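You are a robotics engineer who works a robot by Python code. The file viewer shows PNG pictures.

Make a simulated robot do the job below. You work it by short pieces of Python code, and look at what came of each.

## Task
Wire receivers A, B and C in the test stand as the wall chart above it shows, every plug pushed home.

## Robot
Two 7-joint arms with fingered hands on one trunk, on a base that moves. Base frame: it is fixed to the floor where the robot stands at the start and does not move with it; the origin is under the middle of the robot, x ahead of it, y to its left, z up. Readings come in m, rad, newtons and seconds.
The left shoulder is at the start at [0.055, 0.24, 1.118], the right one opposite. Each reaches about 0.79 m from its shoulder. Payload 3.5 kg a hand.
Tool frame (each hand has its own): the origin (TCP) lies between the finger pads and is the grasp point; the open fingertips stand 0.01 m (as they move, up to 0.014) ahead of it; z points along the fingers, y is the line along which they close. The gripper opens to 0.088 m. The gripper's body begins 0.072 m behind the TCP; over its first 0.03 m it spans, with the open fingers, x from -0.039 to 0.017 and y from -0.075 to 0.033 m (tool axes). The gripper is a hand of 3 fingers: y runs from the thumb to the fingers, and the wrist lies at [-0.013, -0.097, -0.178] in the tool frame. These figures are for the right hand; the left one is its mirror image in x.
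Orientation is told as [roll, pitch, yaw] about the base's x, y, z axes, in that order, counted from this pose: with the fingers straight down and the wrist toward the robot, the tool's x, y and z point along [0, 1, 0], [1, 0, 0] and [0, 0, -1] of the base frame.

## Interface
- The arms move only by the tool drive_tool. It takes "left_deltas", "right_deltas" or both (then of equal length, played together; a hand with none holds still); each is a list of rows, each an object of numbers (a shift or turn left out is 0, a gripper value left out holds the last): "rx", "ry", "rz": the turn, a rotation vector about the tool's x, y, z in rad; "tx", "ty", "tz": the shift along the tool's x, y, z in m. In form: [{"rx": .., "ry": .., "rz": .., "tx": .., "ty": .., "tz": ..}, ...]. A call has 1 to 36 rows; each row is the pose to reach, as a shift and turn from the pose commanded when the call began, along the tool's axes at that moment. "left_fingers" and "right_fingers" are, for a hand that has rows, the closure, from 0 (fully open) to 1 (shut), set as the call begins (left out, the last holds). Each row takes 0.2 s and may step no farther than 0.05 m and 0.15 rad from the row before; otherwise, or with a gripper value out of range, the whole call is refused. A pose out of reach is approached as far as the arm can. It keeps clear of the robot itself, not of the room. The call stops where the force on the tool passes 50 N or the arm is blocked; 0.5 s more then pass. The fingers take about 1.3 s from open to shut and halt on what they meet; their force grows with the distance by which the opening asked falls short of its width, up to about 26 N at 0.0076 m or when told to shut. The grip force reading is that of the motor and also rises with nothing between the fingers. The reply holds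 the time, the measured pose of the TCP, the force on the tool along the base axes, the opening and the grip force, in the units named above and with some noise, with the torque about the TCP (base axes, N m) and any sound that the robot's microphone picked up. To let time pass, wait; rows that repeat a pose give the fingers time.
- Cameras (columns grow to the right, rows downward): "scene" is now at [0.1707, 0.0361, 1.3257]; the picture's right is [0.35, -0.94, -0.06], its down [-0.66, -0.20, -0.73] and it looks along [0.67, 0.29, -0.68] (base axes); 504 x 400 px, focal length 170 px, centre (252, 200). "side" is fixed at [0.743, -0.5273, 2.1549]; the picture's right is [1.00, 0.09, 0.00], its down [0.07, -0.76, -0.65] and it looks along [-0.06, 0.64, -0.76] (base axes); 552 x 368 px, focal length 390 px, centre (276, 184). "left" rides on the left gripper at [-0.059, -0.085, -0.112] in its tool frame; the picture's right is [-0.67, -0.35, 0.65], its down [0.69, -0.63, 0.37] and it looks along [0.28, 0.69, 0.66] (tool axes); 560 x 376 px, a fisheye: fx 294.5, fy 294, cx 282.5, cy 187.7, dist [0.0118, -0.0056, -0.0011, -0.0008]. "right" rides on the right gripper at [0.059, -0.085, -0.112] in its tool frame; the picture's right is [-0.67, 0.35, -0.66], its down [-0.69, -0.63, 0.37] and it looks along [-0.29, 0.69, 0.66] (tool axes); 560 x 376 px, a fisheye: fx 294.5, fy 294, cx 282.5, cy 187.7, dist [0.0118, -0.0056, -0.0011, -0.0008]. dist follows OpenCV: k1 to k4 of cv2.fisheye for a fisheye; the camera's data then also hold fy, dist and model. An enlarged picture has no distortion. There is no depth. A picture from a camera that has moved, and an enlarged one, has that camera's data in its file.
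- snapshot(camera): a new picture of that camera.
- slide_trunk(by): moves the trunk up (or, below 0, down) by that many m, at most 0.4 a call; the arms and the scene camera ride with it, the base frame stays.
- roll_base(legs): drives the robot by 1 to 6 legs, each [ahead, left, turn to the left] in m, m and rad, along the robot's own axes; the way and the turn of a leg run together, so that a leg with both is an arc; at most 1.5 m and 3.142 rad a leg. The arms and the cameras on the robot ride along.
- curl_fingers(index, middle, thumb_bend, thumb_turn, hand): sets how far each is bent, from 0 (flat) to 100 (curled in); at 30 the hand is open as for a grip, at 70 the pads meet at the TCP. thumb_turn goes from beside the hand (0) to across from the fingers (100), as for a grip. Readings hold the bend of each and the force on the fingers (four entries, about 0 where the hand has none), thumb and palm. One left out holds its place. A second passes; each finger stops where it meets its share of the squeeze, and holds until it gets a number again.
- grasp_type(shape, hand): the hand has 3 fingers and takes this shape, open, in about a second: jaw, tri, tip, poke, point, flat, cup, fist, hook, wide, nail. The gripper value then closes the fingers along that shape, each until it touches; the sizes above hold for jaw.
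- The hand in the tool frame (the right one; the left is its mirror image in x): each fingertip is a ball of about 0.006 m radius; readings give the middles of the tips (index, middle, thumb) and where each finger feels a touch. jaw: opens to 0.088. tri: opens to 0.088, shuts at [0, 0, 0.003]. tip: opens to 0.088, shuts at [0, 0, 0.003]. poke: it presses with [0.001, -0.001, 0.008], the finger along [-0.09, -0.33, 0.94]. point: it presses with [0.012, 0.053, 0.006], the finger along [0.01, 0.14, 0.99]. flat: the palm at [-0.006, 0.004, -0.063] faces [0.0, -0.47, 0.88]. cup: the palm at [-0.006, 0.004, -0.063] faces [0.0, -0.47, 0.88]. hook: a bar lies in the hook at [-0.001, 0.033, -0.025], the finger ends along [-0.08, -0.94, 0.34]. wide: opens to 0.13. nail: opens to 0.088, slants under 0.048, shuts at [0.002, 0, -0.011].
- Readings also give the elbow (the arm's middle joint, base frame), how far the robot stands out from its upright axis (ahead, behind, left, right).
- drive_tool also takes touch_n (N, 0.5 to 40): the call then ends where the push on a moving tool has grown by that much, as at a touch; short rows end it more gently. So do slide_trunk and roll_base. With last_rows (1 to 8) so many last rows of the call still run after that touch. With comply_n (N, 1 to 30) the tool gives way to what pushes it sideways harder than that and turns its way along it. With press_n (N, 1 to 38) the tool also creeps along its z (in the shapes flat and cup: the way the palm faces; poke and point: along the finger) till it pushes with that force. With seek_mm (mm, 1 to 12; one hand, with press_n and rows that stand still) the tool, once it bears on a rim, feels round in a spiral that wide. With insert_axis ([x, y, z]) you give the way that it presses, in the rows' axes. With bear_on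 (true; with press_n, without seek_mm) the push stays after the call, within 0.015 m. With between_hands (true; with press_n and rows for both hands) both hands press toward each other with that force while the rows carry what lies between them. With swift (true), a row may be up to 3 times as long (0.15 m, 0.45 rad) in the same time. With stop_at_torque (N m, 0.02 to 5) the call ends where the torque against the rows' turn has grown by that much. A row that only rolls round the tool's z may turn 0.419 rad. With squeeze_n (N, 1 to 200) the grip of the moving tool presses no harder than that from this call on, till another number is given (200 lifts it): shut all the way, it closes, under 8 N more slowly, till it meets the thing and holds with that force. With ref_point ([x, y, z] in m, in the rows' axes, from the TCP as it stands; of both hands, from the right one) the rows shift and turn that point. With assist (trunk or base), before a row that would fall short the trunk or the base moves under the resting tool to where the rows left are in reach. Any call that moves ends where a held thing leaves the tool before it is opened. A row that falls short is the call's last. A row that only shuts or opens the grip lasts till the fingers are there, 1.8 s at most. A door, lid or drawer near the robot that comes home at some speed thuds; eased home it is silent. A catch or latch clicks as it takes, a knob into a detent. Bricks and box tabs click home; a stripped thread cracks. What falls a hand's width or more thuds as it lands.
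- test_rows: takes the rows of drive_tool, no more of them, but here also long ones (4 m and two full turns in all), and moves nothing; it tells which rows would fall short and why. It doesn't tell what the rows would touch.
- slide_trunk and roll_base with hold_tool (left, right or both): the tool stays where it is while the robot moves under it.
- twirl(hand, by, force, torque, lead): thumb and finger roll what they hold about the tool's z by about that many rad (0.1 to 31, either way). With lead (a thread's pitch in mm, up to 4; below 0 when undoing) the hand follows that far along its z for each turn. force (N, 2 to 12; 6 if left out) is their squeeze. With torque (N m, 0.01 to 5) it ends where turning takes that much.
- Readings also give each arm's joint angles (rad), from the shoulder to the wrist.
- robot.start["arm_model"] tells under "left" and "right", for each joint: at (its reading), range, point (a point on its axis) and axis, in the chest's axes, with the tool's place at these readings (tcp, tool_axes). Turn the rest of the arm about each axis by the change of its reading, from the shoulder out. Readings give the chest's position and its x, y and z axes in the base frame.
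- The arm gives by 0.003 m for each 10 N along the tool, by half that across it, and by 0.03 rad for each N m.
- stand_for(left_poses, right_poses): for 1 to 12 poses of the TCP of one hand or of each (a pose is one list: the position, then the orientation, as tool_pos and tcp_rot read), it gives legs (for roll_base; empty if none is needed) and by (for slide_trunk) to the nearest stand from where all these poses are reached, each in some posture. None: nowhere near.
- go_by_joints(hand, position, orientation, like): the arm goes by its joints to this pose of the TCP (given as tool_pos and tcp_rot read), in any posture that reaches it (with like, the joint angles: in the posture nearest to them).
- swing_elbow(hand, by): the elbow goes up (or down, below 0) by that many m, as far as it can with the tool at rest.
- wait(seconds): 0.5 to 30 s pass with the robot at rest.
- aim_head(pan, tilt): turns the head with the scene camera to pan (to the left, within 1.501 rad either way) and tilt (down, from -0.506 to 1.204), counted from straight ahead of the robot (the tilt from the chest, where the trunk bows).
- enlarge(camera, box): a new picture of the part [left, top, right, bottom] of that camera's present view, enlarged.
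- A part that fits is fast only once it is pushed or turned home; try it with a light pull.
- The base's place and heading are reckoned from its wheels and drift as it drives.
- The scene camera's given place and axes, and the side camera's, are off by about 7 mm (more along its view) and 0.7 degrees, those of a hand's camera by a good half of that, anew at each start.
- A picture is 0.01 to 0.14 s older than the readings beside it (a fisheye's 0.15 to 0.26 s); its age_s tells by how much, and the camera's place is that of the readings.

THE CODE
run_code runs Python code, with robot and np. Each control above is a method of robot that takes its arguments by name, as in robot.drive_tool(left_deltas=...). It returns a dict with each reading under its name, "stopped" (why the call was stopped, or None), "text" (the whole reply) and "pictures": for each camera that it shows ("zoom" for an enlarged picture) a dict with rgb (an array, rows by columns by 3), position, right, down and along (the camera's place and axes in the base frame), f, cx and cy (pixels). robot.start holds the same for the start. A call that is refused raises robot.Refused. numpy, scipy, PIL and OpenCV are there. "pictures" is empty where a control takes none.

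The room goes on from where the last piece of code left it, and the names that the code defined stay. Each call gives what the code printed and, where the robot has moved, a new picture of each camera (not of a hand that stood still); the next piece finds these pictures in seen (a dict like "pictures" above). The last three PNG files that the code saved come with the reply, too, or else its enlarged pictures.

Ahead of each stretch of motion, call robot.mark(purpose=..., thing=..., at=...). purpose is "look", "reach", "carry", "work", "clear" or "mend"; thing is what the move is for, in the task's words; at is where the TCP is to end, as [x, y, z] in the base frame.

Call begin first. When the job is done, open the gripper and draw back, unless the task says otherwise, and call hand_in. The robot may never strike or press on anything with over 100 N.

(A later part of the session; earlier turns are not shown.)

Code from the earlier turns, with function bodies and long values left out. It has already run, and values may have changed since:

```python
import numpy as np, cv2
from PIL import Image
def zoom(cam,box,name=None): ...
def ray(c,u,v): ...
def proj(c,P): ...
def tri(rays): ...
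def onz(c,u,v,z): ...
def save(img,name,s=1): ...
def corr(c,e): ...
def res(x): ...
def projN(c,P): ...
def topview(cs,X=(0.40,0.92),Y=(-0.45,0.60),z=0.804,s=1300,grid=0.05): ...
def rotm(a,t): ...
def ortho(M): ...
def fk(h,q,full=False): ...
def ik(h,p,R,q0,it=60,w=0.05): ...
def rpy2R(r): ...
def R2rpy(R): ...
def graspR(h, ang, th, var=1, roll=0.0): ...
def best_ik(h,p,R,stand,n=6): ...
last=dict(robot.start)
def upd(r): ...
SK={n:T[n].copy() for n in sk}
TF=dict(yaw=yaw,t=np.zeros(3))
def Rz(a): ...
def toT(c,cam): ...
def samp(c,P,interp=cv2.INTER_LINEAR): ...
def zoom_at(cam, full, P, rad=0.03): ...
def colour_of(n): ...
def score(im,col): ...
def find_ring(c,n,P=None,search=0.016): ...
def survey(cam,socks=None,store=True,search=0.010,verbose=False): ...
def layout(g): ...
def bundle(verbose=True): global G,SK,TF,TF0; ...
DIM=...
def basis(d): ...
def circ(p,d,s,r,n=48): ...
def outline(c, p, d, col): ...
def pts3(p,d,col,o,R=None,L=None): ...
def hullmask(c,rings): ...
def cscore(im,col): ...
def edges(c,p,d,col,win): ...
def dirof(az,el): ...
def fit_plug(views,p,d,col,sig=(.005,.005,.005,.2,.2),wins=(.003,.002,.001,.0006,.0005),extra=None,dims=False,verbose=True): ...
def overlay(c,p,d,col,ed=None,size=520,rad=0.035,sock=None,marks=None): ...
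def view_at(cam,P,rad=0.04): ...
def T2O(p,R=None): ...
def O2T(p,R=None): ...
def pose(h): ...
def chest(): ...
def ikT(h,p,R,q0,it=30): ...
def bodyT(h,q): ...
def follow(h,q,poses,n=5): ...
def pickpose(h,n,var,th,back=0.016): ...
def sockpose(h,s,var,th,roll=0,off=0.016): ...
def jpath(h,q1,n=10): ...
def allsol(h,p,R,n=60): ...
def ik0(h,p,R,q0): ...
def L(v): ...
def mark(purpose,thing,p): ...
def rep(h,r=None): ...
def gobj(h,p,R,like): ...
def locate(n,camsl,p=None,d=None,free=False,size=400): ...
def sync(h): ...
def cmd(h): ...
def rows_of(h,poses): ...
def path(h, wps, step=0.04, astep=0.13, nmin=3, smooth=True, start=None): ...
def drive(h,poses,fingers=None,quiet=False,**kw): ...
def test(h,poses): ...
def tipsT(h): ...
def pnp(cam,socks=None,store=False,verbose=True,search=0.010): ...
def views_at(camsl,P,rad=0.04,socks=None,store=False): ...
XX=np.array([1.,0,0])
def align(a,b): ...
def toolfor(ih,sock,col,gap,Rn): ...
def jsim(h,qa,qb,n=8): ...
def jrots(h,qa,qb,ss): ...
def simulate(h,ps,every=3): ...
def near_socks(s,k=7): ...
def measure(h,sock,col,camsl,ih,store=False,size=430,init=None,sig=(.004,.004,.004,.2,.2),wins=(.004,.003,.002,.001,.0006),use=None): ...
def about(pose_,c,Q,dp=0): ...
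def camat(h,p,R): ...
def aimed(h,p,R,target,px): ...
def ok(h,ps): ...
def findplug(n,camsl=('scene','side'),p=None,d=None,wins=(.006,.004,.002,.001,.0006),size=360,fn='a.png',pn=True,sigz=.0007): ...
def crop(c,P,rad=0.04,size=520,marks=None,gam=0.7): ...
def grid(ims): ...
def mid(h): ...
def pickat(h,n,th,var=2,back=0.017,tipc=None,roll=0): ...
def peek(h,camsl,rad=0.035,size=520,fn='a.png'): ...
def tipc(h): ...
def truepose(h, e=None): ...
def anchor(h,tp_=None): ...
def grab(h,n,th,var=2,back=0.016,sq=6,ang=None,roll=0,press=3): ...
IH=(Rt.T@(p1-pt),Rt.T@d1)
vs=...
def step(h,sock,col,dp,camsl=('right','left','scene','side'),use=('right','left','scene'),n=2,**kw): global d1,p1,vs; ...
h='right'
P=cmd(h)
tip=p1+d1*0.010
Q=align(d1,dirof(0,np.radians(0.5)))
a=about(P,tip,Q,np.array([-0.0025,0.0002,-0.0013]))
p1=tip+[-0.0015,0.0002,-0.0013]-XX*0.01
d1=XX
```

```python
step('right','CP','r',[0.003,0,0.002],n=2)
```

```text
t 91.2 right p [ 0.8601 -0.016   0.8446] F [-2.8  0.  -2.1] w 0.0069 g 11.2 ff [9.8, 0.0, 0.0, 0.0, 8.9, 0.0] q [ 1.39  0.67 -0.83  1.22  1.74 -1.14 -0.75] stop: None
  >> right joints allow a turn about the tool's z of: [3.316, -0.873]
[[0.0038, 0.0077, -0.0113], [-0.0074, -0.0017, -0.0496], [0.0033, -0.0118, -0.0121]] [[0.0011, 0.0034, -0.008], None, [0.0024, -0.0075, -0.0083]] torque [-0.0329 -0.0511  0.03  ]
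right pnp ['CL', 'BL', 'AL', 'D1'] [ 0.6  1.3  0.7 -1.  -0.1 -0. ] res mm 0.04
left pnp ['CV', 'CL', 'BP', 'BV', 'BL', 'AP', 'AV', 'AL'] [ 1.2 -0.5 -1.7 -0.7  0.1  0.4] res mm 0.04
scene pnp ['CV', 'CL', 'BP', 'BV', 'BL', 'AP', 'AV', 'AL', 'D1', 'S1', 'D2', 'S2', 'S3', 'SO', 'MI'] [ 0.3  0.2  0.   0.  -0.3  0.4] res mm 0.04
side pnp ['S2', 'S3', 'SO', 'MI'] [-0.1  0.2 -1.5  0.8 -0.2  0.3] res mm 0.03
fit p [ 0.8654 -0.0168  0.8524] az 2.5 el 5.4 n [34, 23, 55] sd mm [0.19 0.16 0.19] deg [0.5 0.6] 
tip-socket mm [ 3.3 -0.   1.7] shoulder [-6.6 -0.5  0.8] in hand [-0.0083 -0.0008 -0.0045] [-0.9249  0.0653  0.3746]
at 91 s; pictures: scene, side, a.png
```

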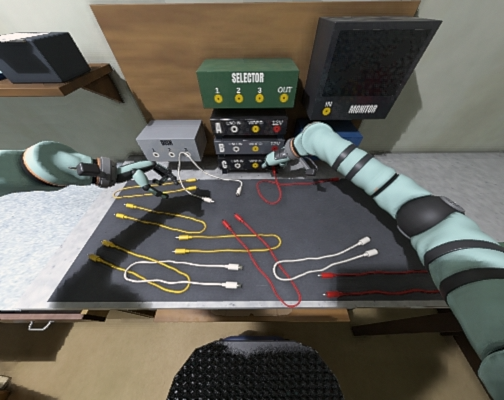

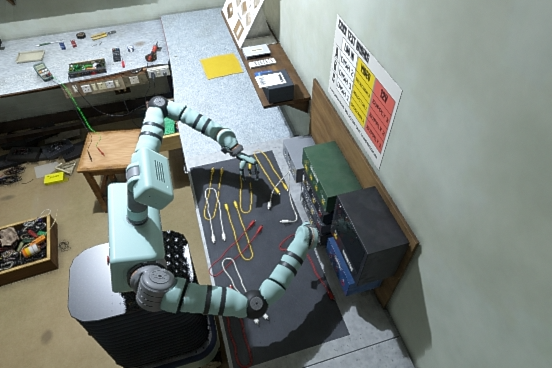

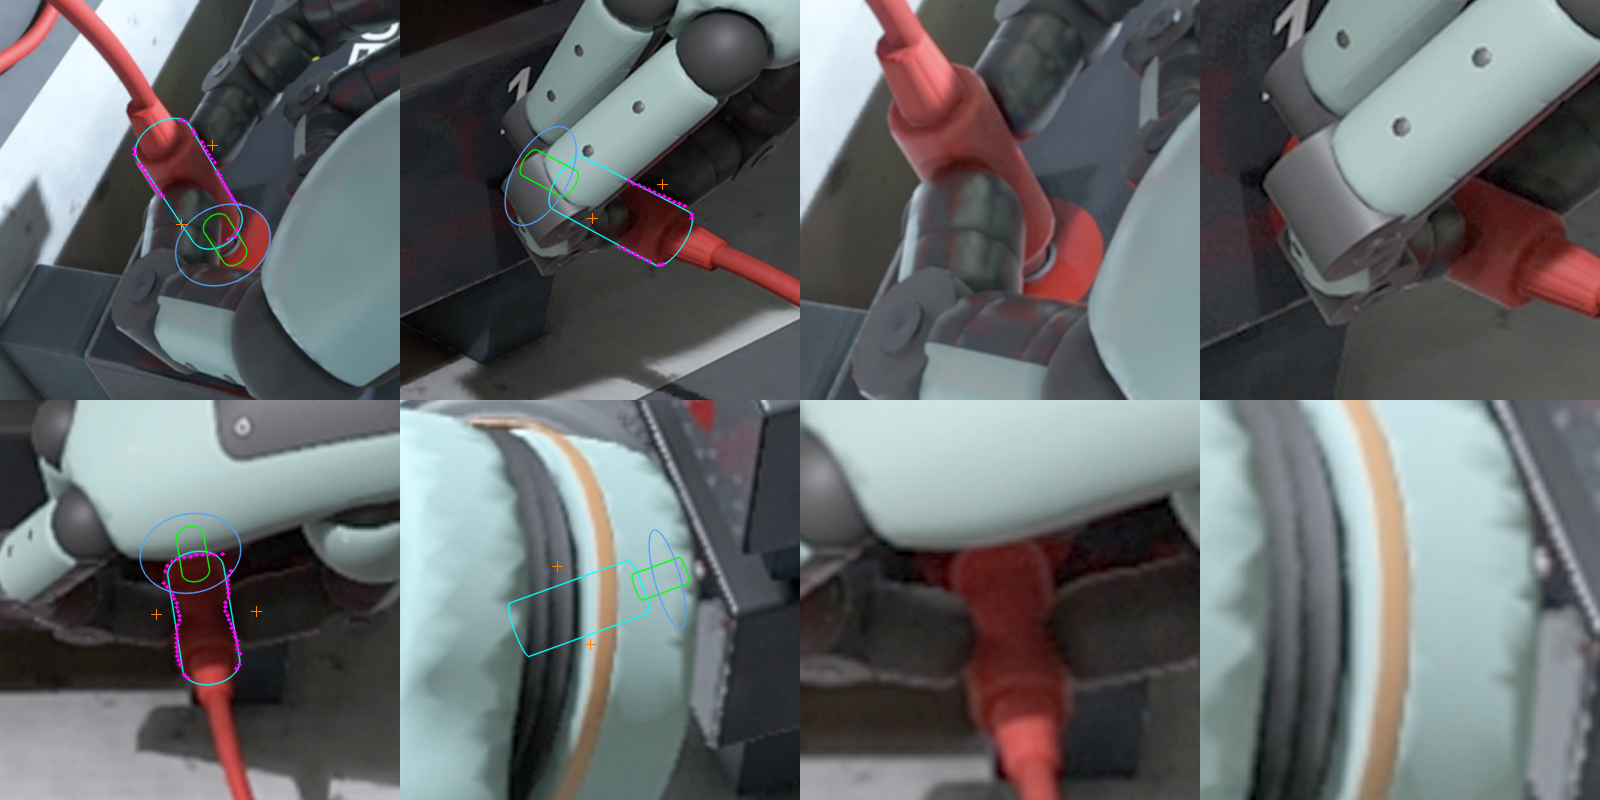

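```python
step('right','CP','r',[0.004,0,-0.0008],n=2)
```

```text
t 92.3 right p [ 0.8619 -0.0162  0.8441] F [-5.9  3.1 -0.3] w 0.007 g 10.9 ff [11.6, 0.1, 0.1, 0.1, 8.8, 0.0] q [ 1.39  0.66 -0.83  1.19  1.75 -1.14 -0.77] stop: None
  >> right joints allow a turn about the tool's z of: [3.316, -0.873]
[[0.0028, 0.0075, -0.0114], [-0.0074, -0.0017, -0.0496], [0.0031, -0.0123, -0.0111]] [[0.0004, 0.0037, -0.0053], None, [0.0032, -0.0077, -0.0089]] torque [-0.0302 -0.0196  0.07  ]
right pnp ['CL', 'BL', 'AL', 'D1', 'D3'] [ 0.4 -0.4 -0.9 -0.8  0.3  1.8] res mm 0.04
left pnp ['CV', 'CL', 'BP', 'BV', 'BL', 'AP', 'AV', 'AL'] [ 1.  -0.3 -1.8 -0.5  0.2  0.1] res mm 0.04
scene pnp ['CV', 'CL', 'BV', 'BL', 'AP', 'AV', 'AL', 'D1', 'S1', 'D2', 'S2', 'S3', 'SO', 'MI'] [ 0.3  0.3  0.1  0.2 -0.4  0.2] res mm 0.03
side pnp ['S2', 'S3', 'SO'] [-0.   0.1 -0.5  0.7 -0.2  0.2] res mm 0.04
fit p [ 0.8661 -0.017   0.8525] az 2.6 el 7.3 n [35, 26, 55] sd mm [0.17 0.15 0.18] deg [0.5 0.6] 
tip-socket mm [ 4.  -0.2  2.1] shoulder [-5.9 -0.6  0.9] in hand [-0.0076 -0.0007 -0.0055] [-0.9356  0.0669  0.3466]
at 92 s; pictures: scene, side, a.png
```

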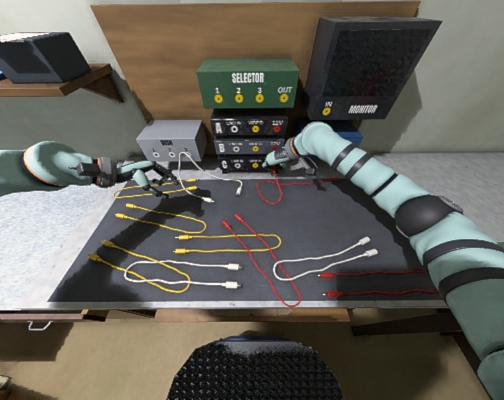

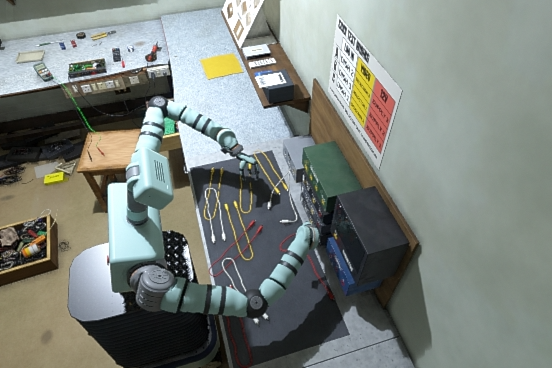

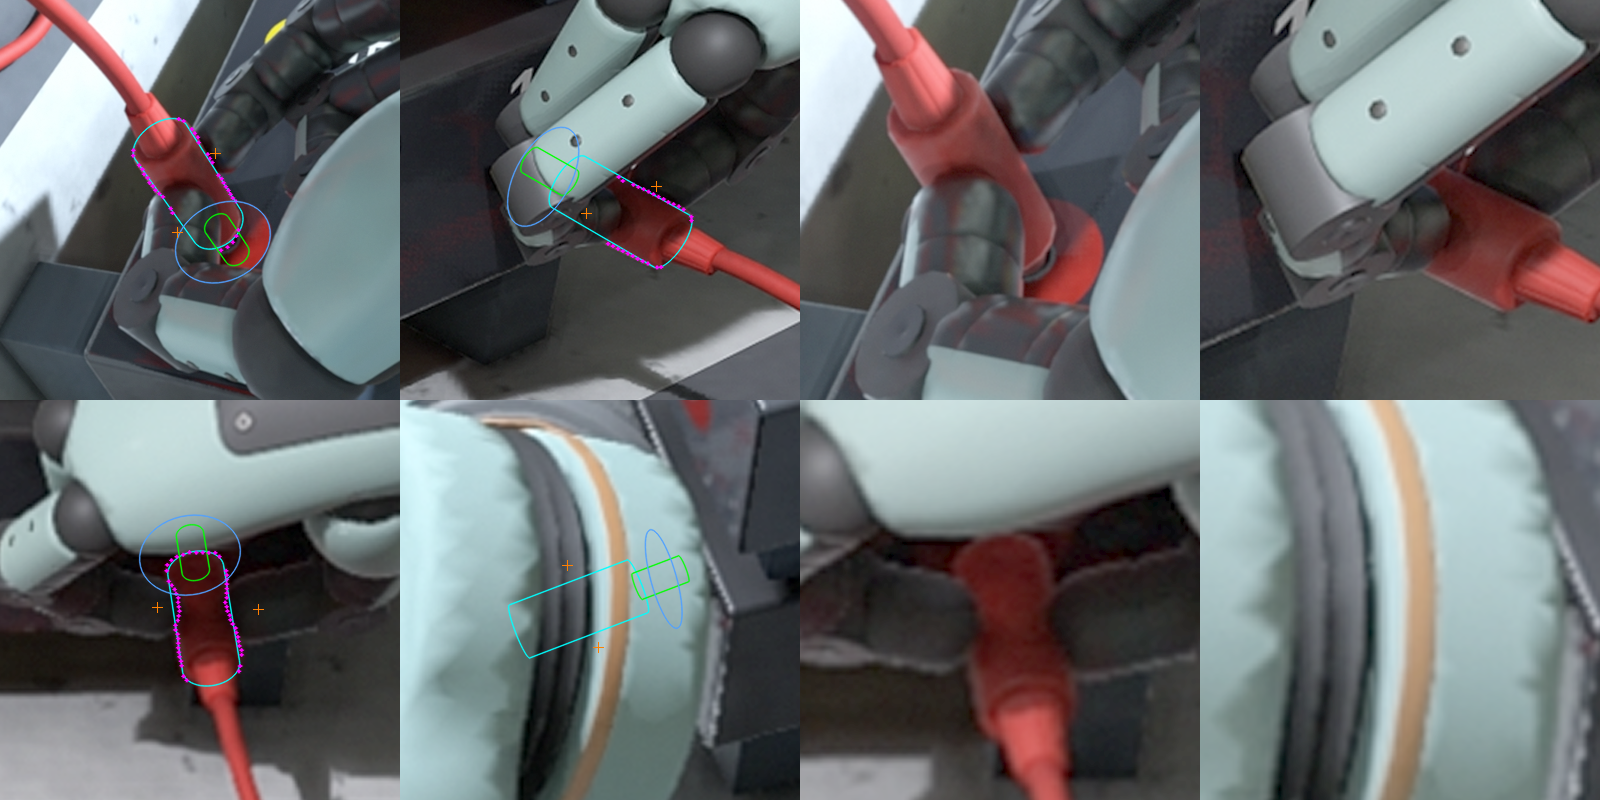

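```python
def closeup(v,P,rad,size,circs=(),gam=0.55):
    im=crop(v,P,rad,size,gam=gam);cen=proj(v,P);ppm=v['f']/((P-v['position'])@v['along']);k=size/2/(rad*ppm)
    for c3,colr in circs: cv2.polylines(im,[np.round(((projN(v,c3)-cen)*k+size/2)*16).astype(np.int32)],True,colr,1,cv2.LINE_AA,4)
    return im
S_=SK['CP'];sx=(S_[0]-p1[0])/d1[0]
cs=[(circ(S_,XX,0,0.0101),(80,160,255)),(circ(S_,XX,0,0.004),(80,160,255)),(circ(p1,d1,sx,0.00275),(0,255,0)),(circ(p1,d1,0,0.0056),(0,255,255)),(circ(p1,d1,-0.0255,0.0056),(0,255,255))]
save(np.hstack([closeup(vs[0],S_-XX*0.012,0.022,760,cs),closeup(vs[2],S_-XX*0.015,0.022,760,cs)]),'a.png')
save(np.hstack([closeup(vs[0],S_-XX*0.003,0.012,700),closeup(vs[1],S_-XX*0.022,0.022,700,cs)]),'b.png')
```

```text
at 92 s; pictures: a.png, b.png
```

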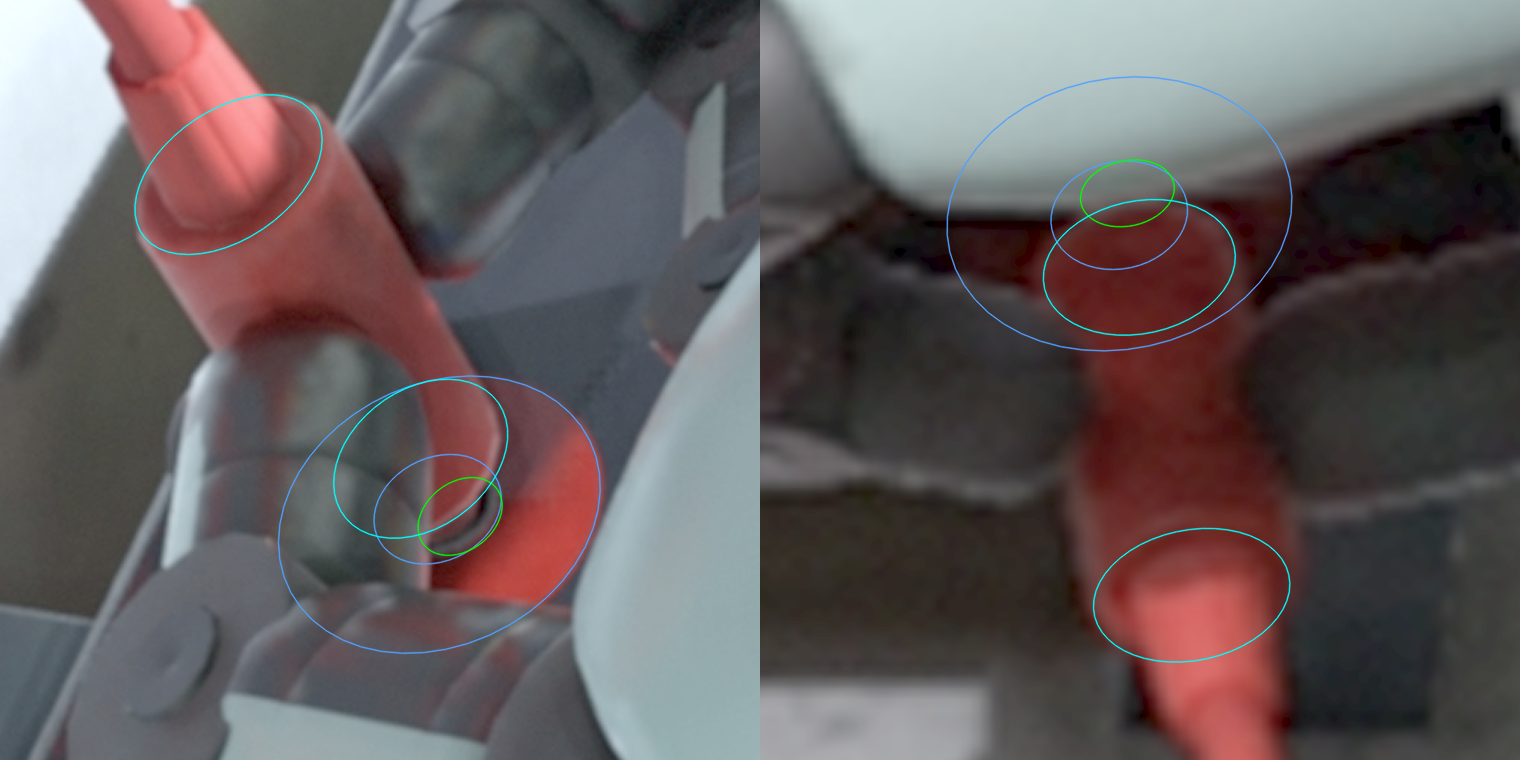

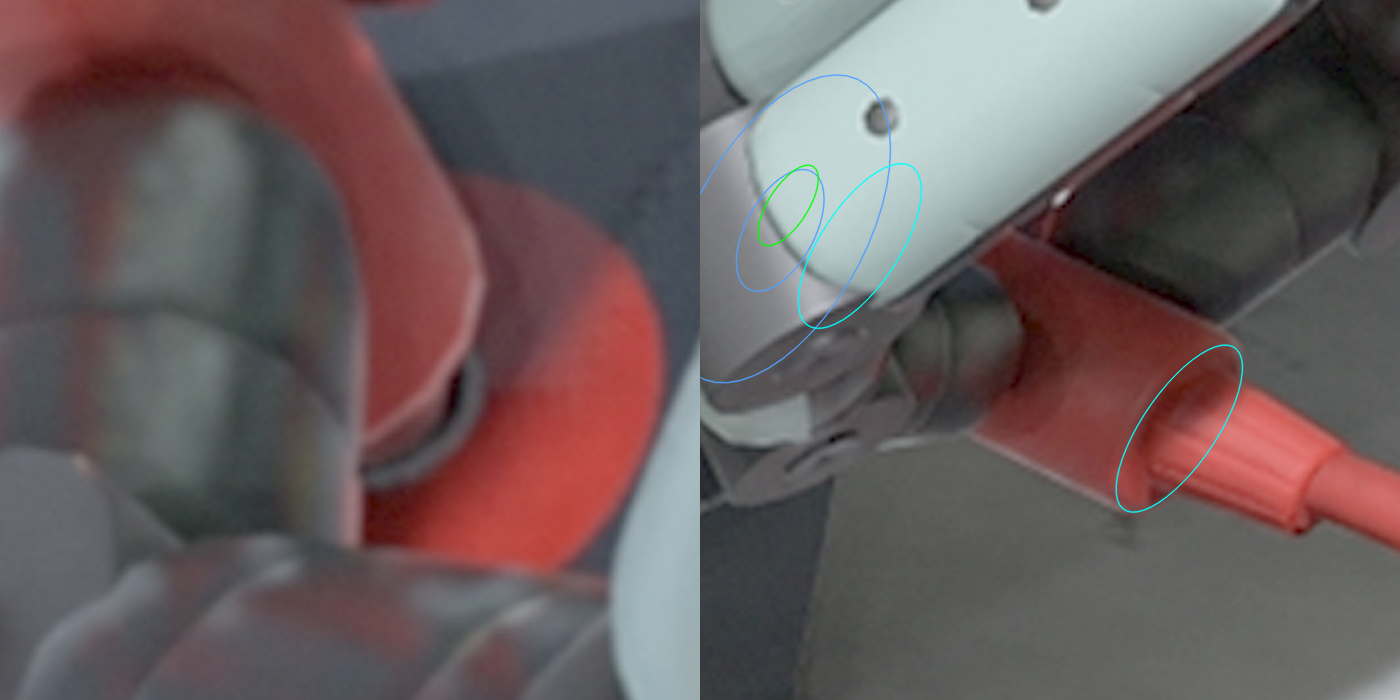

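```python
DIM['r']['R']=0.0059   # apparent radius of the colour edge
step('right','CP','r',[0.001,0.0018,0.003],n=2)
```

```text
t 93.4 right p [ 0.8651 -0.0162  0.8465] F [-1.5 -1.7  0.1] w 0.007 g 10.5 ff [7.9, 0.0, 0.1, 0.0, 9.6, 0.0] q [ 1.4   0.66 -0.82  1.18  1.75 -1.15 -0.77] stop: None
  >> right joints allow a turn about the tool's z of: [3.316, -0.873]
[[0.0041, 0.007, -0.0116], [-0.0074, -0.0017, -0.0496], [0.0031, -0.0123, -0.0111]] [[0.0039, 0.0033, -0.0057], None, [0.0018, -0.0081, -0.006]] torque [ 0.0144 -0.0171 -0.06  ]
right pnp ['CL', 'BL', 'AL', 'D1'] [ 2.2 -0.2 -0.3 -1.1  0.6  0.4] res mm 0.04
left pnp ['CV', 'CL', 'BP', 'BV', 'BL', 'AP', 'AV', 'AL'] [ 1.  -0.2 -2.  -0.3  0.2  0.2] res mm 0.04
scene pnp ['CV', 'CL', 'BV', 'BL', 'AP', 'AV', 'AL', 'D1', 'S1', 'D2', 'S2', 'S3', 'SO', 'MI'] [ 0.3  0.4 -0.   0.3 -0.3  0.2] res mm 0.03
side pnp ['S2', 'SO', 'MI'] [-0.1  0.1 -1.5  0.7 -0.2  0.2] res mm 0.03
fit p [ 0.8665 -0.0167  0.8513] az 2.7 el 2.0 n [32, 30, 49] sd mm [0.2  0.18 0.18] deg [0.6 0.6] 
tip-socket mm [4.5 0.2 0. ] shoulder [-5.5 -0.3 -0.3] in hand [-0.0035 -0.0004 -0.0036] [-0.8997  0.0713  0.4306]
at 94 s; pictures: scene, side, a.png
```

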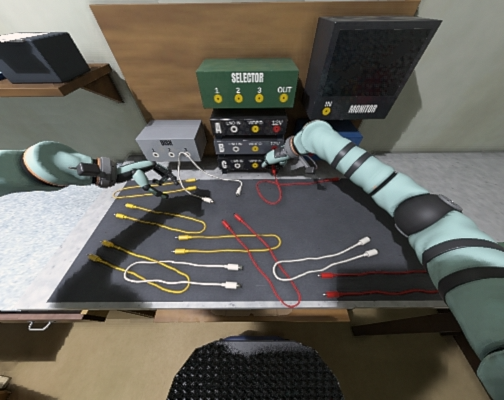

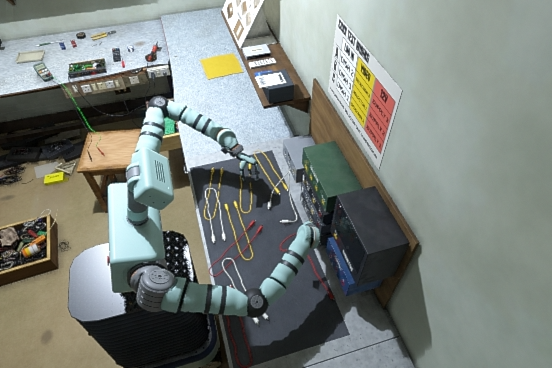

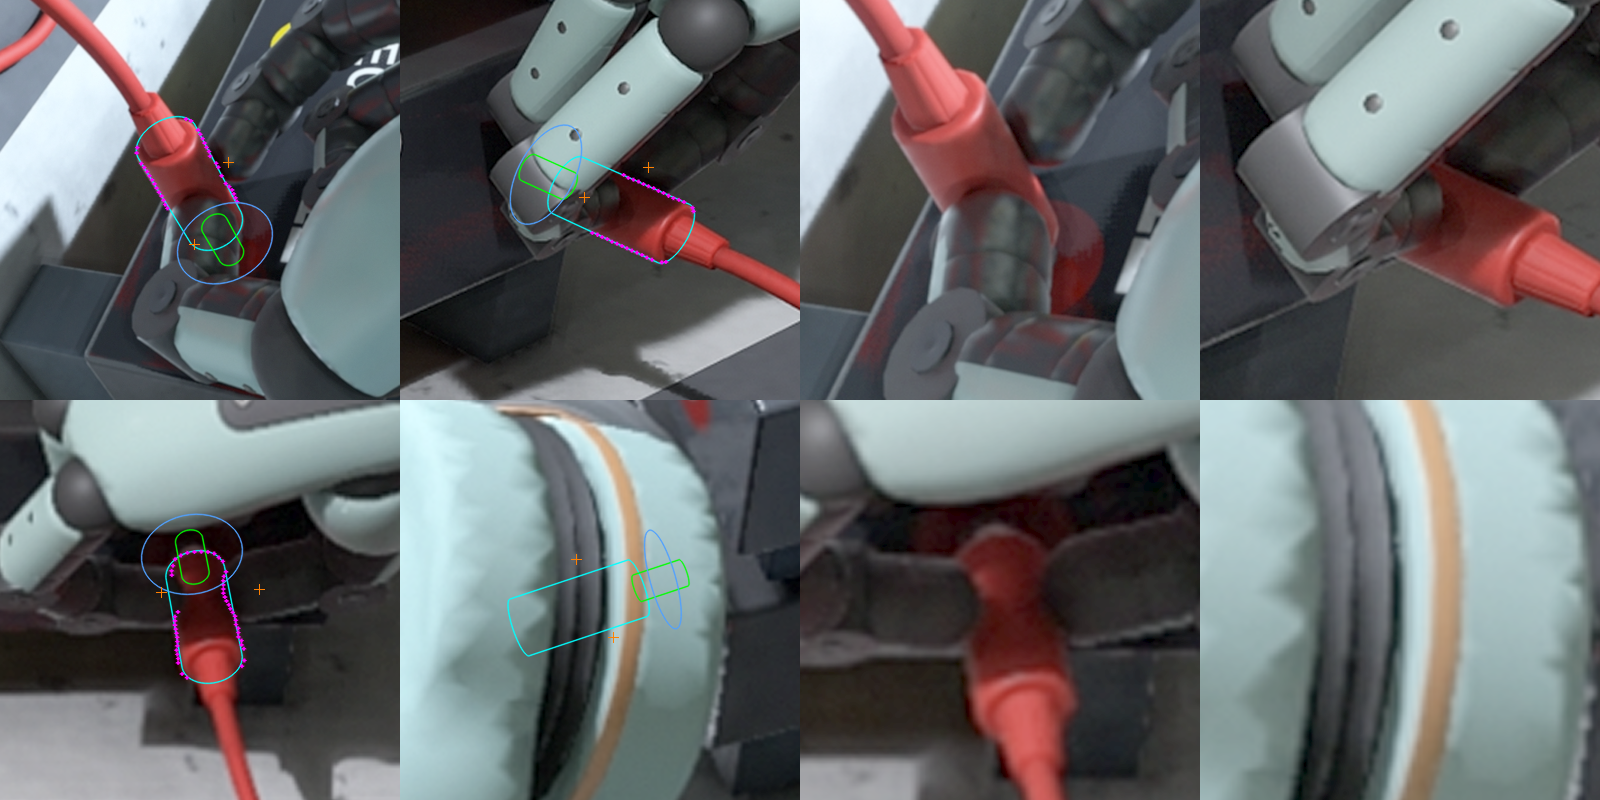

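```python
h='right';p,R=cmd(h);tpz=truepose(h);c=tpz[0]+tpz[1]@tipc(h)
want=p1-XX*(0.0255+0.006);want[1:]=SK['CP'][1:];dp=want-c;print('dp',dp,p-tpz[0])
anchor(h,tpz);p,R=cmd(h)
r=drive(h,[(p+[0,0,-0.0005],R),(p+dp*[0.1,0.5,0.6],R),(p+dp*[0.5,1,1],R),(p+dp*[0.9,1,1],R),(p+dp,R),(p+dp,R)],fingers=0.83,squeeze_n=8);print(last['right_fingertips'])
p1,d1,vs=measure(h,'CP','r',['right','left','scene','side'],IH,init=(p1,d1),size=400,use=('right','left','scene'),wins=(.003,.002,.001,.0006))
im=grid([crop(v,SK['CP']-XX*0.016,0.028,400,gam=0.6) for v in vs]);save(np.hstack([np.array(Image.open('a.png')),im]),'a.png')
```

```text
right pnp ['CL', 'BL', 'AL', 'D1'] [ 2.2 -0.2 -0.3 -1.1  0.6  0.3] res mm 0.04
dp [-0.0235 -0.0007 -0.0051] [-0.0003  0.0019 -0.0001]
t 95.5 right p [ 0.8423 -0.014   0.8402] F [ 0.1 -0.5 -0.4] w 0.0163 g 0.1 ff [0.0, 0.0, 0.0, 0.1, 0.1, 0.1] q [ 1.35  0.71 -0.84  1.33  1.7  -1.13 -0.67] stop: None
  >> right joints allow a turn about the tool's z of: [2.967, -1.396]
[[0.0028, 0.0147, -0.011], [-0.0073, -0.0035, -0.0394], [0.0014, -0.0142, -0.0109]]
right pnp ['AL', 'D1', 'D3'] [ 1.5 -0.2 -0.4 -0.4  1.   0.2] res mm 0.01
left pnp ['CV', 'CL', 'BP', 'BV', 'BL', 'AP', 'AV', 'AL'] [ 1.2 -0.5 -2.2 -0.2  0.4  0.6] res mm 0.05
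scene pnp ['CV', 'CL', 'BP', 'BV', 'BL', 'AP', 'AV', 'AL', 'D1', 'S1', 'D2', 'S2', 'S3', 'SO', 'MI'] [ 0.2  0.3 -0.1  0.1 -0.2  0.3] res mm 0.04
side pnp ['S2', 'S3', 'SO'] [-0.1  0.  -0.4  0.7 -0.2  0.3] res mm 0.03
fit p [ 0.8689 -0.0159  0.8517] az 2.9 el 4.7 n [19, 8, 9] sd mm [0.23 0.25 0.2 ] deg [0.7 0.8] 
tip-socket mm [6.9 1.  0.9] shoulder [-3.1  0.5  0. ] in hand [-0.0289 -0.0013  0.0022] [-0.919   0.0725  0.3876]
at 96 s; pictures: scene, right, side, a.png
```

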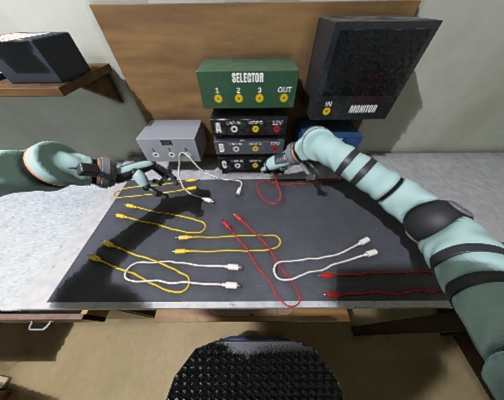

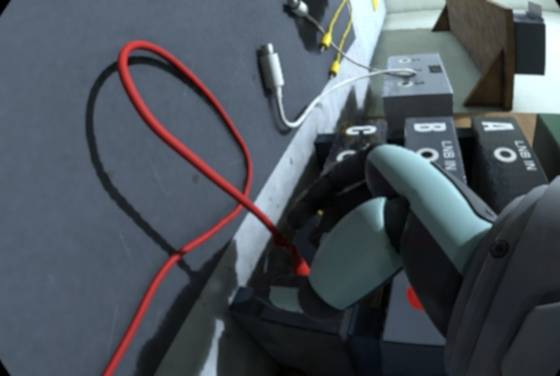

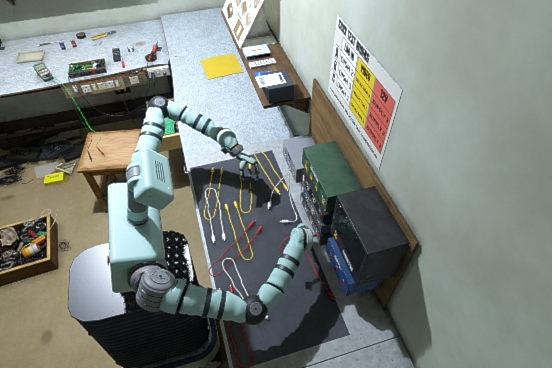

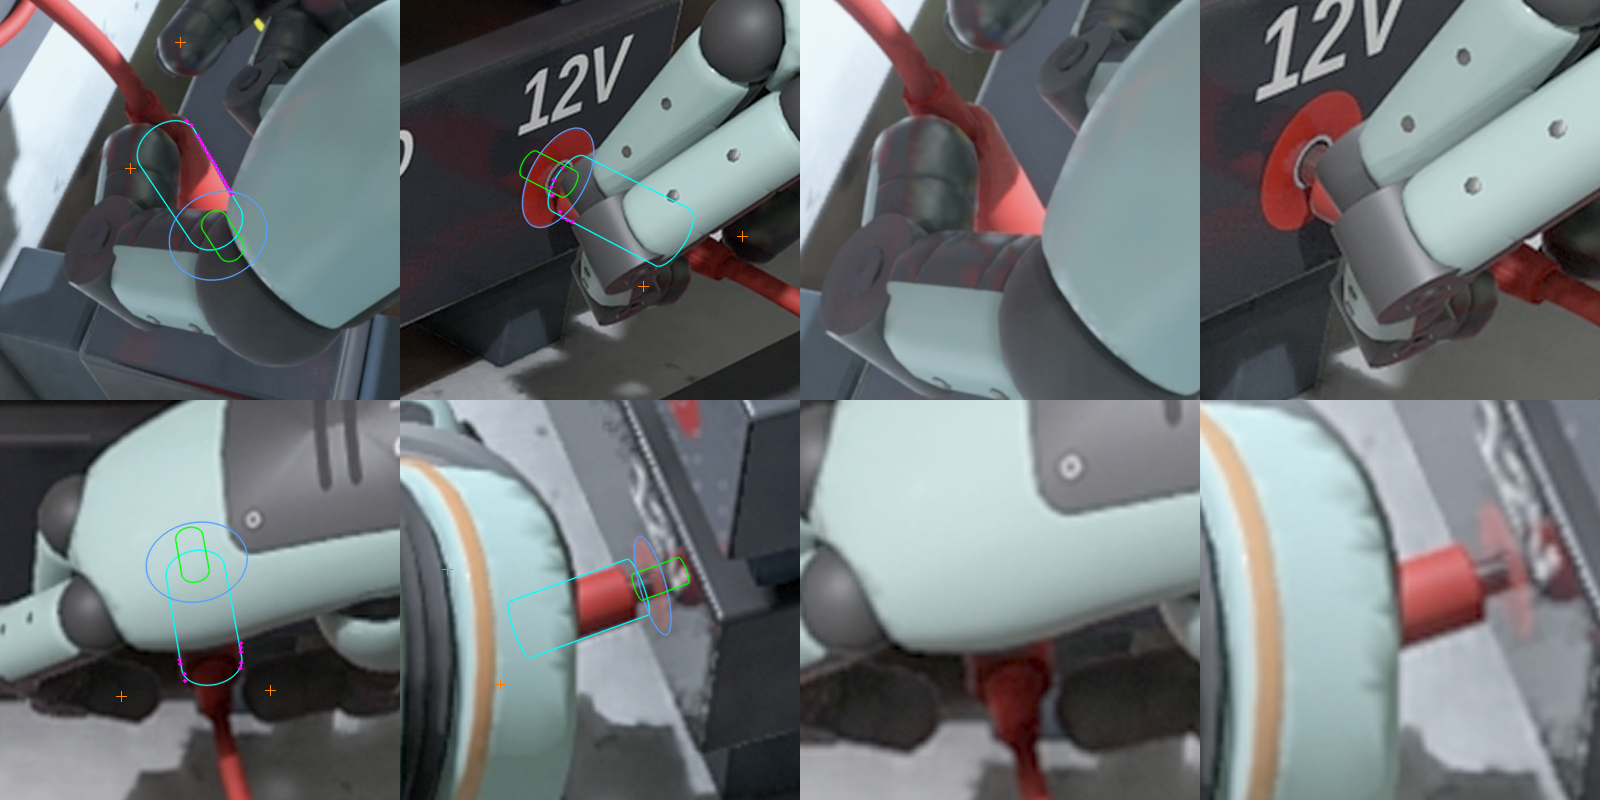

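```python
h='right';p,R=cmd(h);p=p+[0,-0.003,0.0005]
r=drive(h,[(p,R)]*5,fingers=1.0,squeeze_n=8);print(last['right_fingertips'],last.get('right_touch'))
p1=SK['CP']-XX*0.0055;d1=XX
def look(h,sock,camsl=('right','left','scene','side'),size=400,rad=0.028,off=0.016):
    vs=[view_at(c,SK[sock]-XX*off,0.04) for c in camsl];save(np.hstack([crop(v,SK[sock]-XX*off,rad,size,gam=0.6) for v in vs if v is not None]),'a.png');return vs
ps=[(p+XX*s,R) for s in np.arange(0.0015,0.0121,0.0015)]
r=drive(h,ps+[ps[-1]]*2,touch_n=12);print(last['right_fingertips'],last.get('right_touch'))
vs=look(h,'CP')
```

```text
t 97.0 right p [ 0.8411 -0.0177  0.8412] F [-0.3  1.6 -0.2] w 0.0022 g 8.0 ff [7.9, 0.0, 0.0, 0.0, 6.6, 0.0] q [ 1.35  0.72 -0.83  1.33  1.71 -1.13 -0.68] stop: None
  >> right joints allow a turn about the tool's z of: [2.967, -1.396]
[[0.0026, 0.0053, -0.0092], [-0.0067, -0.003, -0.0441], [0.0014, -0.0093, -0.0105]] [[-0.0004, 0.0015, -0.0053], None, [0.0, -0.005, -0.0057]]
t 98.8 right p [ 0.8454 -0.0167  0.8422] F [-3.   1.4 -0.4] w 0.0027 g 7.9 ff [8.7, 0.0, 0.0, 0.0, 8.1, 0.1] q [ 1.36  0.7  -0.83  1.3   1.72 -1.14 -0.69] stop: stopped in row 7 (right hand): the force on the tool changed by as much as was asked; the commanded pose now lies on the row's line, as far along as the tool got
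  >> right joints allow a turn about the tool's z of: [2.967, -1.222] | stopped in row 7 (right hand): the force on the tool changed by as much as was asked; the commanded pose now lies on the row's line, as far along as the tool got
[[0.0026, 0.0053, -0.0092], [-0.0067, -0.0026, -0.0495], [0.0032, -0.0102, -0.0113]] [[-0.0015, 0.0028, -0.0062], None, [0.0019, -0.0046, -0.0075]]
at 99 s; pictures: scene, right, side, a.png
```

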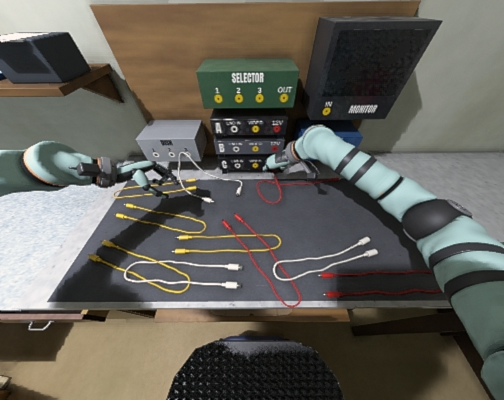

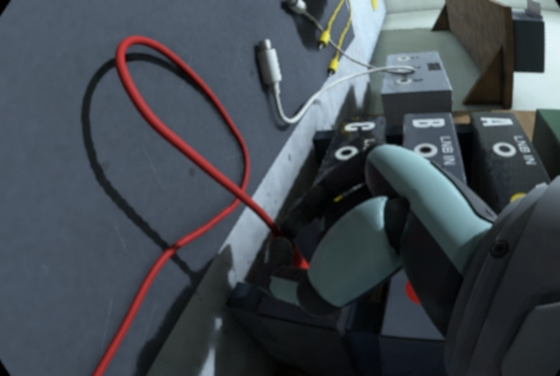

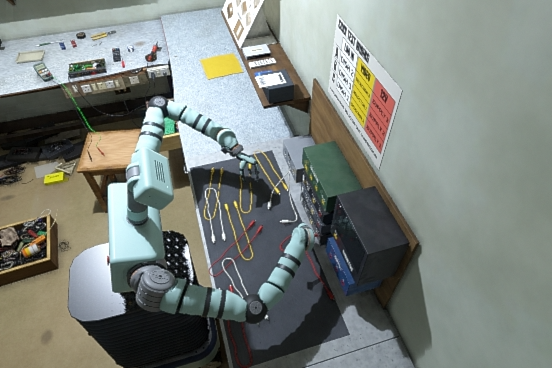

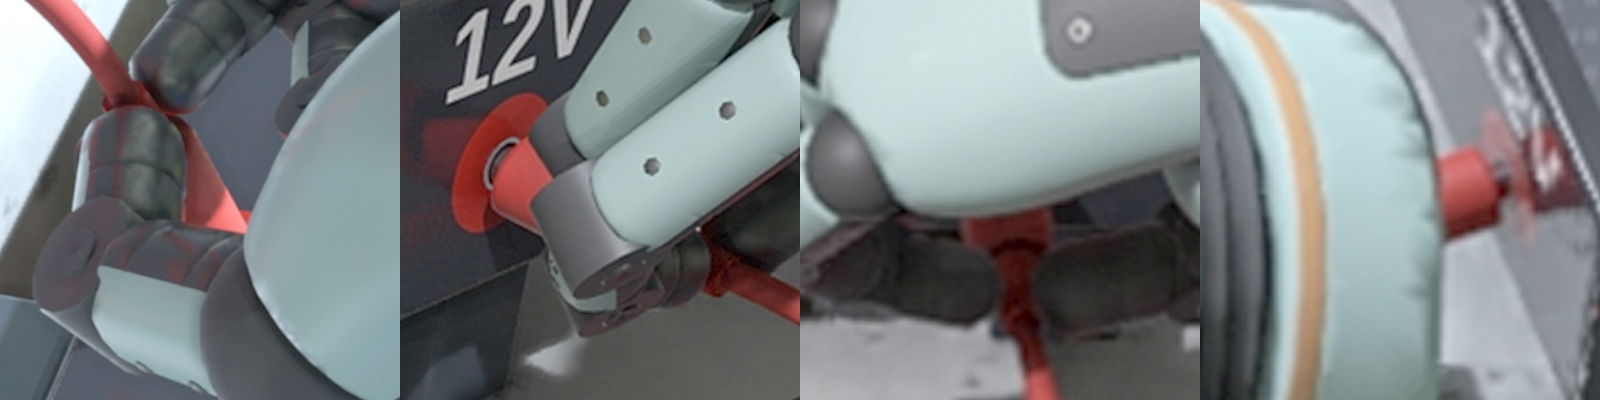

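```python
h='right';p,R=cmd(h);ax=L(R.T@XX)
r=drive(h,[(p+[0,0.0005,0],R)]*7,press_n=20,insert_axis=ax);print(last['right_fingertips'],last.get('right_touch'))
print([l for l in r['text'].split('\n') if 'sound' in l or 'click' in l or 'heard' in l])
vs=look(h,'CP')
```

```text
t 100.4 right p [ 0.8495 -0.0163  0.8426] F [-16.4   2.5  -0.1] w 0.0039 g 8.0 ff [20.6, 0.1, 0.1, 0.1, 11.4, 0.1] q [ 1.37  0.68 -0.83  1.26  1.73 -1.14 -0.72] stop: None
  >> right joints allow a turn about the tool's z of: [3.316, -1.047] | heard: snap
[[0.0034, 0.0058, -0.0108], [-0.0067, -0.0026, -0.0495], [0.0036, -0.0106, -0.0114]] [[-0.0013, 0.0025, -0.0065], None, [0.0026, -0.006, -0.0079]]
['heard: snap']
at 100 s; pictures: scene, right, side, a.png
```

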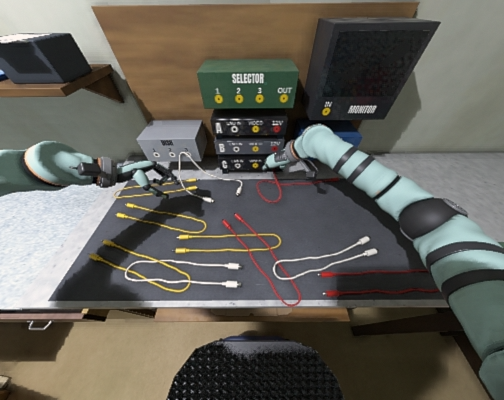

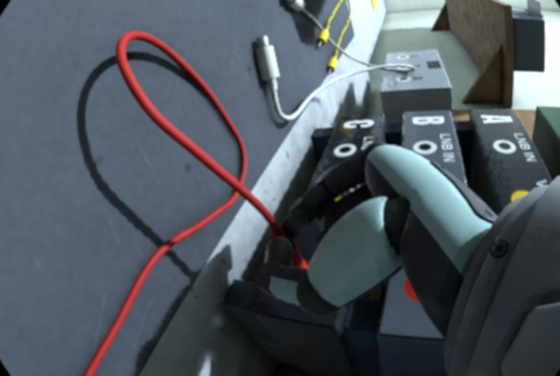

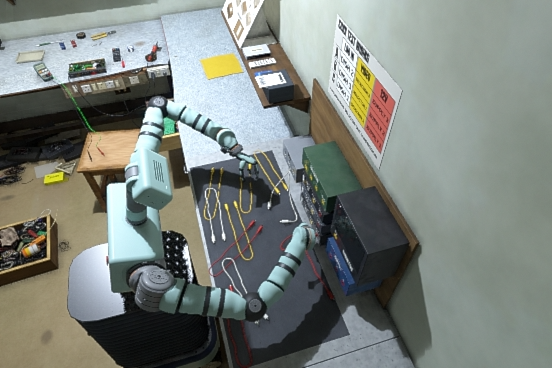

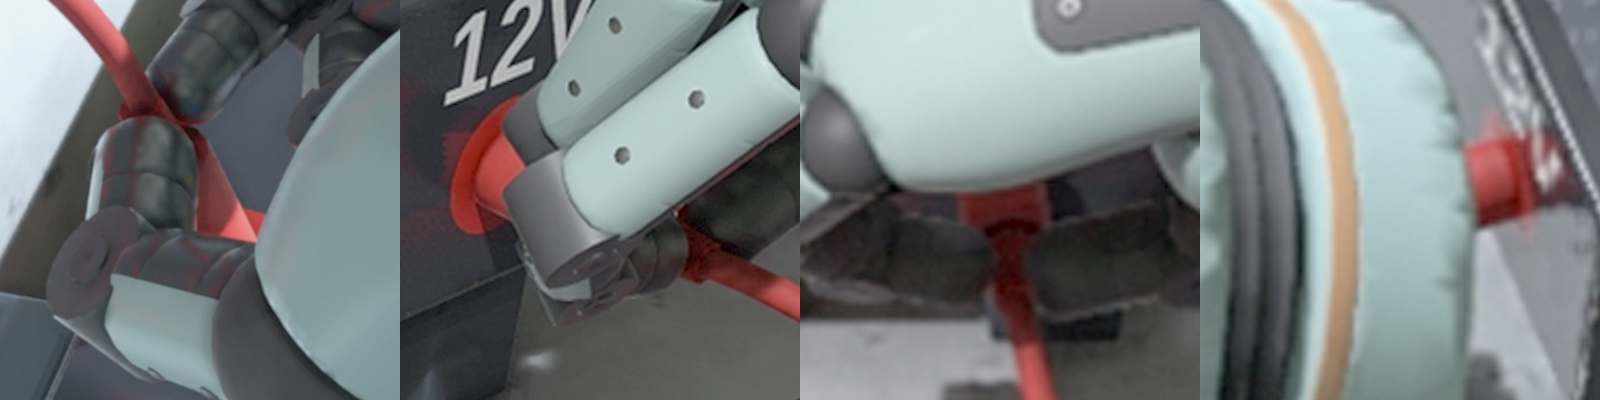

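```python
h='right';p,R=cmd(h)
r=drive(h,[(p-XX*s,R) for s in(0.002,0.0035,0.005,0.005,0.005)]);print(last['right_fingertips'])
vs=look(h,'CP')
save(topview([toT(robot.snapshot(camera='scene')['pictures']['scene'],'scene')]),'b.png')
```

```text
t 101.4 right p [ 0.8488 -0.0163  0.8432] F [-5.1  1.5  1. ] w 0.0031 g 8.2 ff [12.0, 0.1, 0.0, 0.1, 9.2, 0.0] q [ 1.36  0.69 -0.83  1.28  1.72 -1.14 -0.71] stop: None
  >> right joints allow a turn about the tool's z of: [2.967, -1.047]
[[0.0034, 0.0058, -0.0108], [-0.0067, -0.0026, -0.0495], [0.0031, -0.0108, -0.0113]]
at 101 s; pictures: scene, side, a.png, b.png
```

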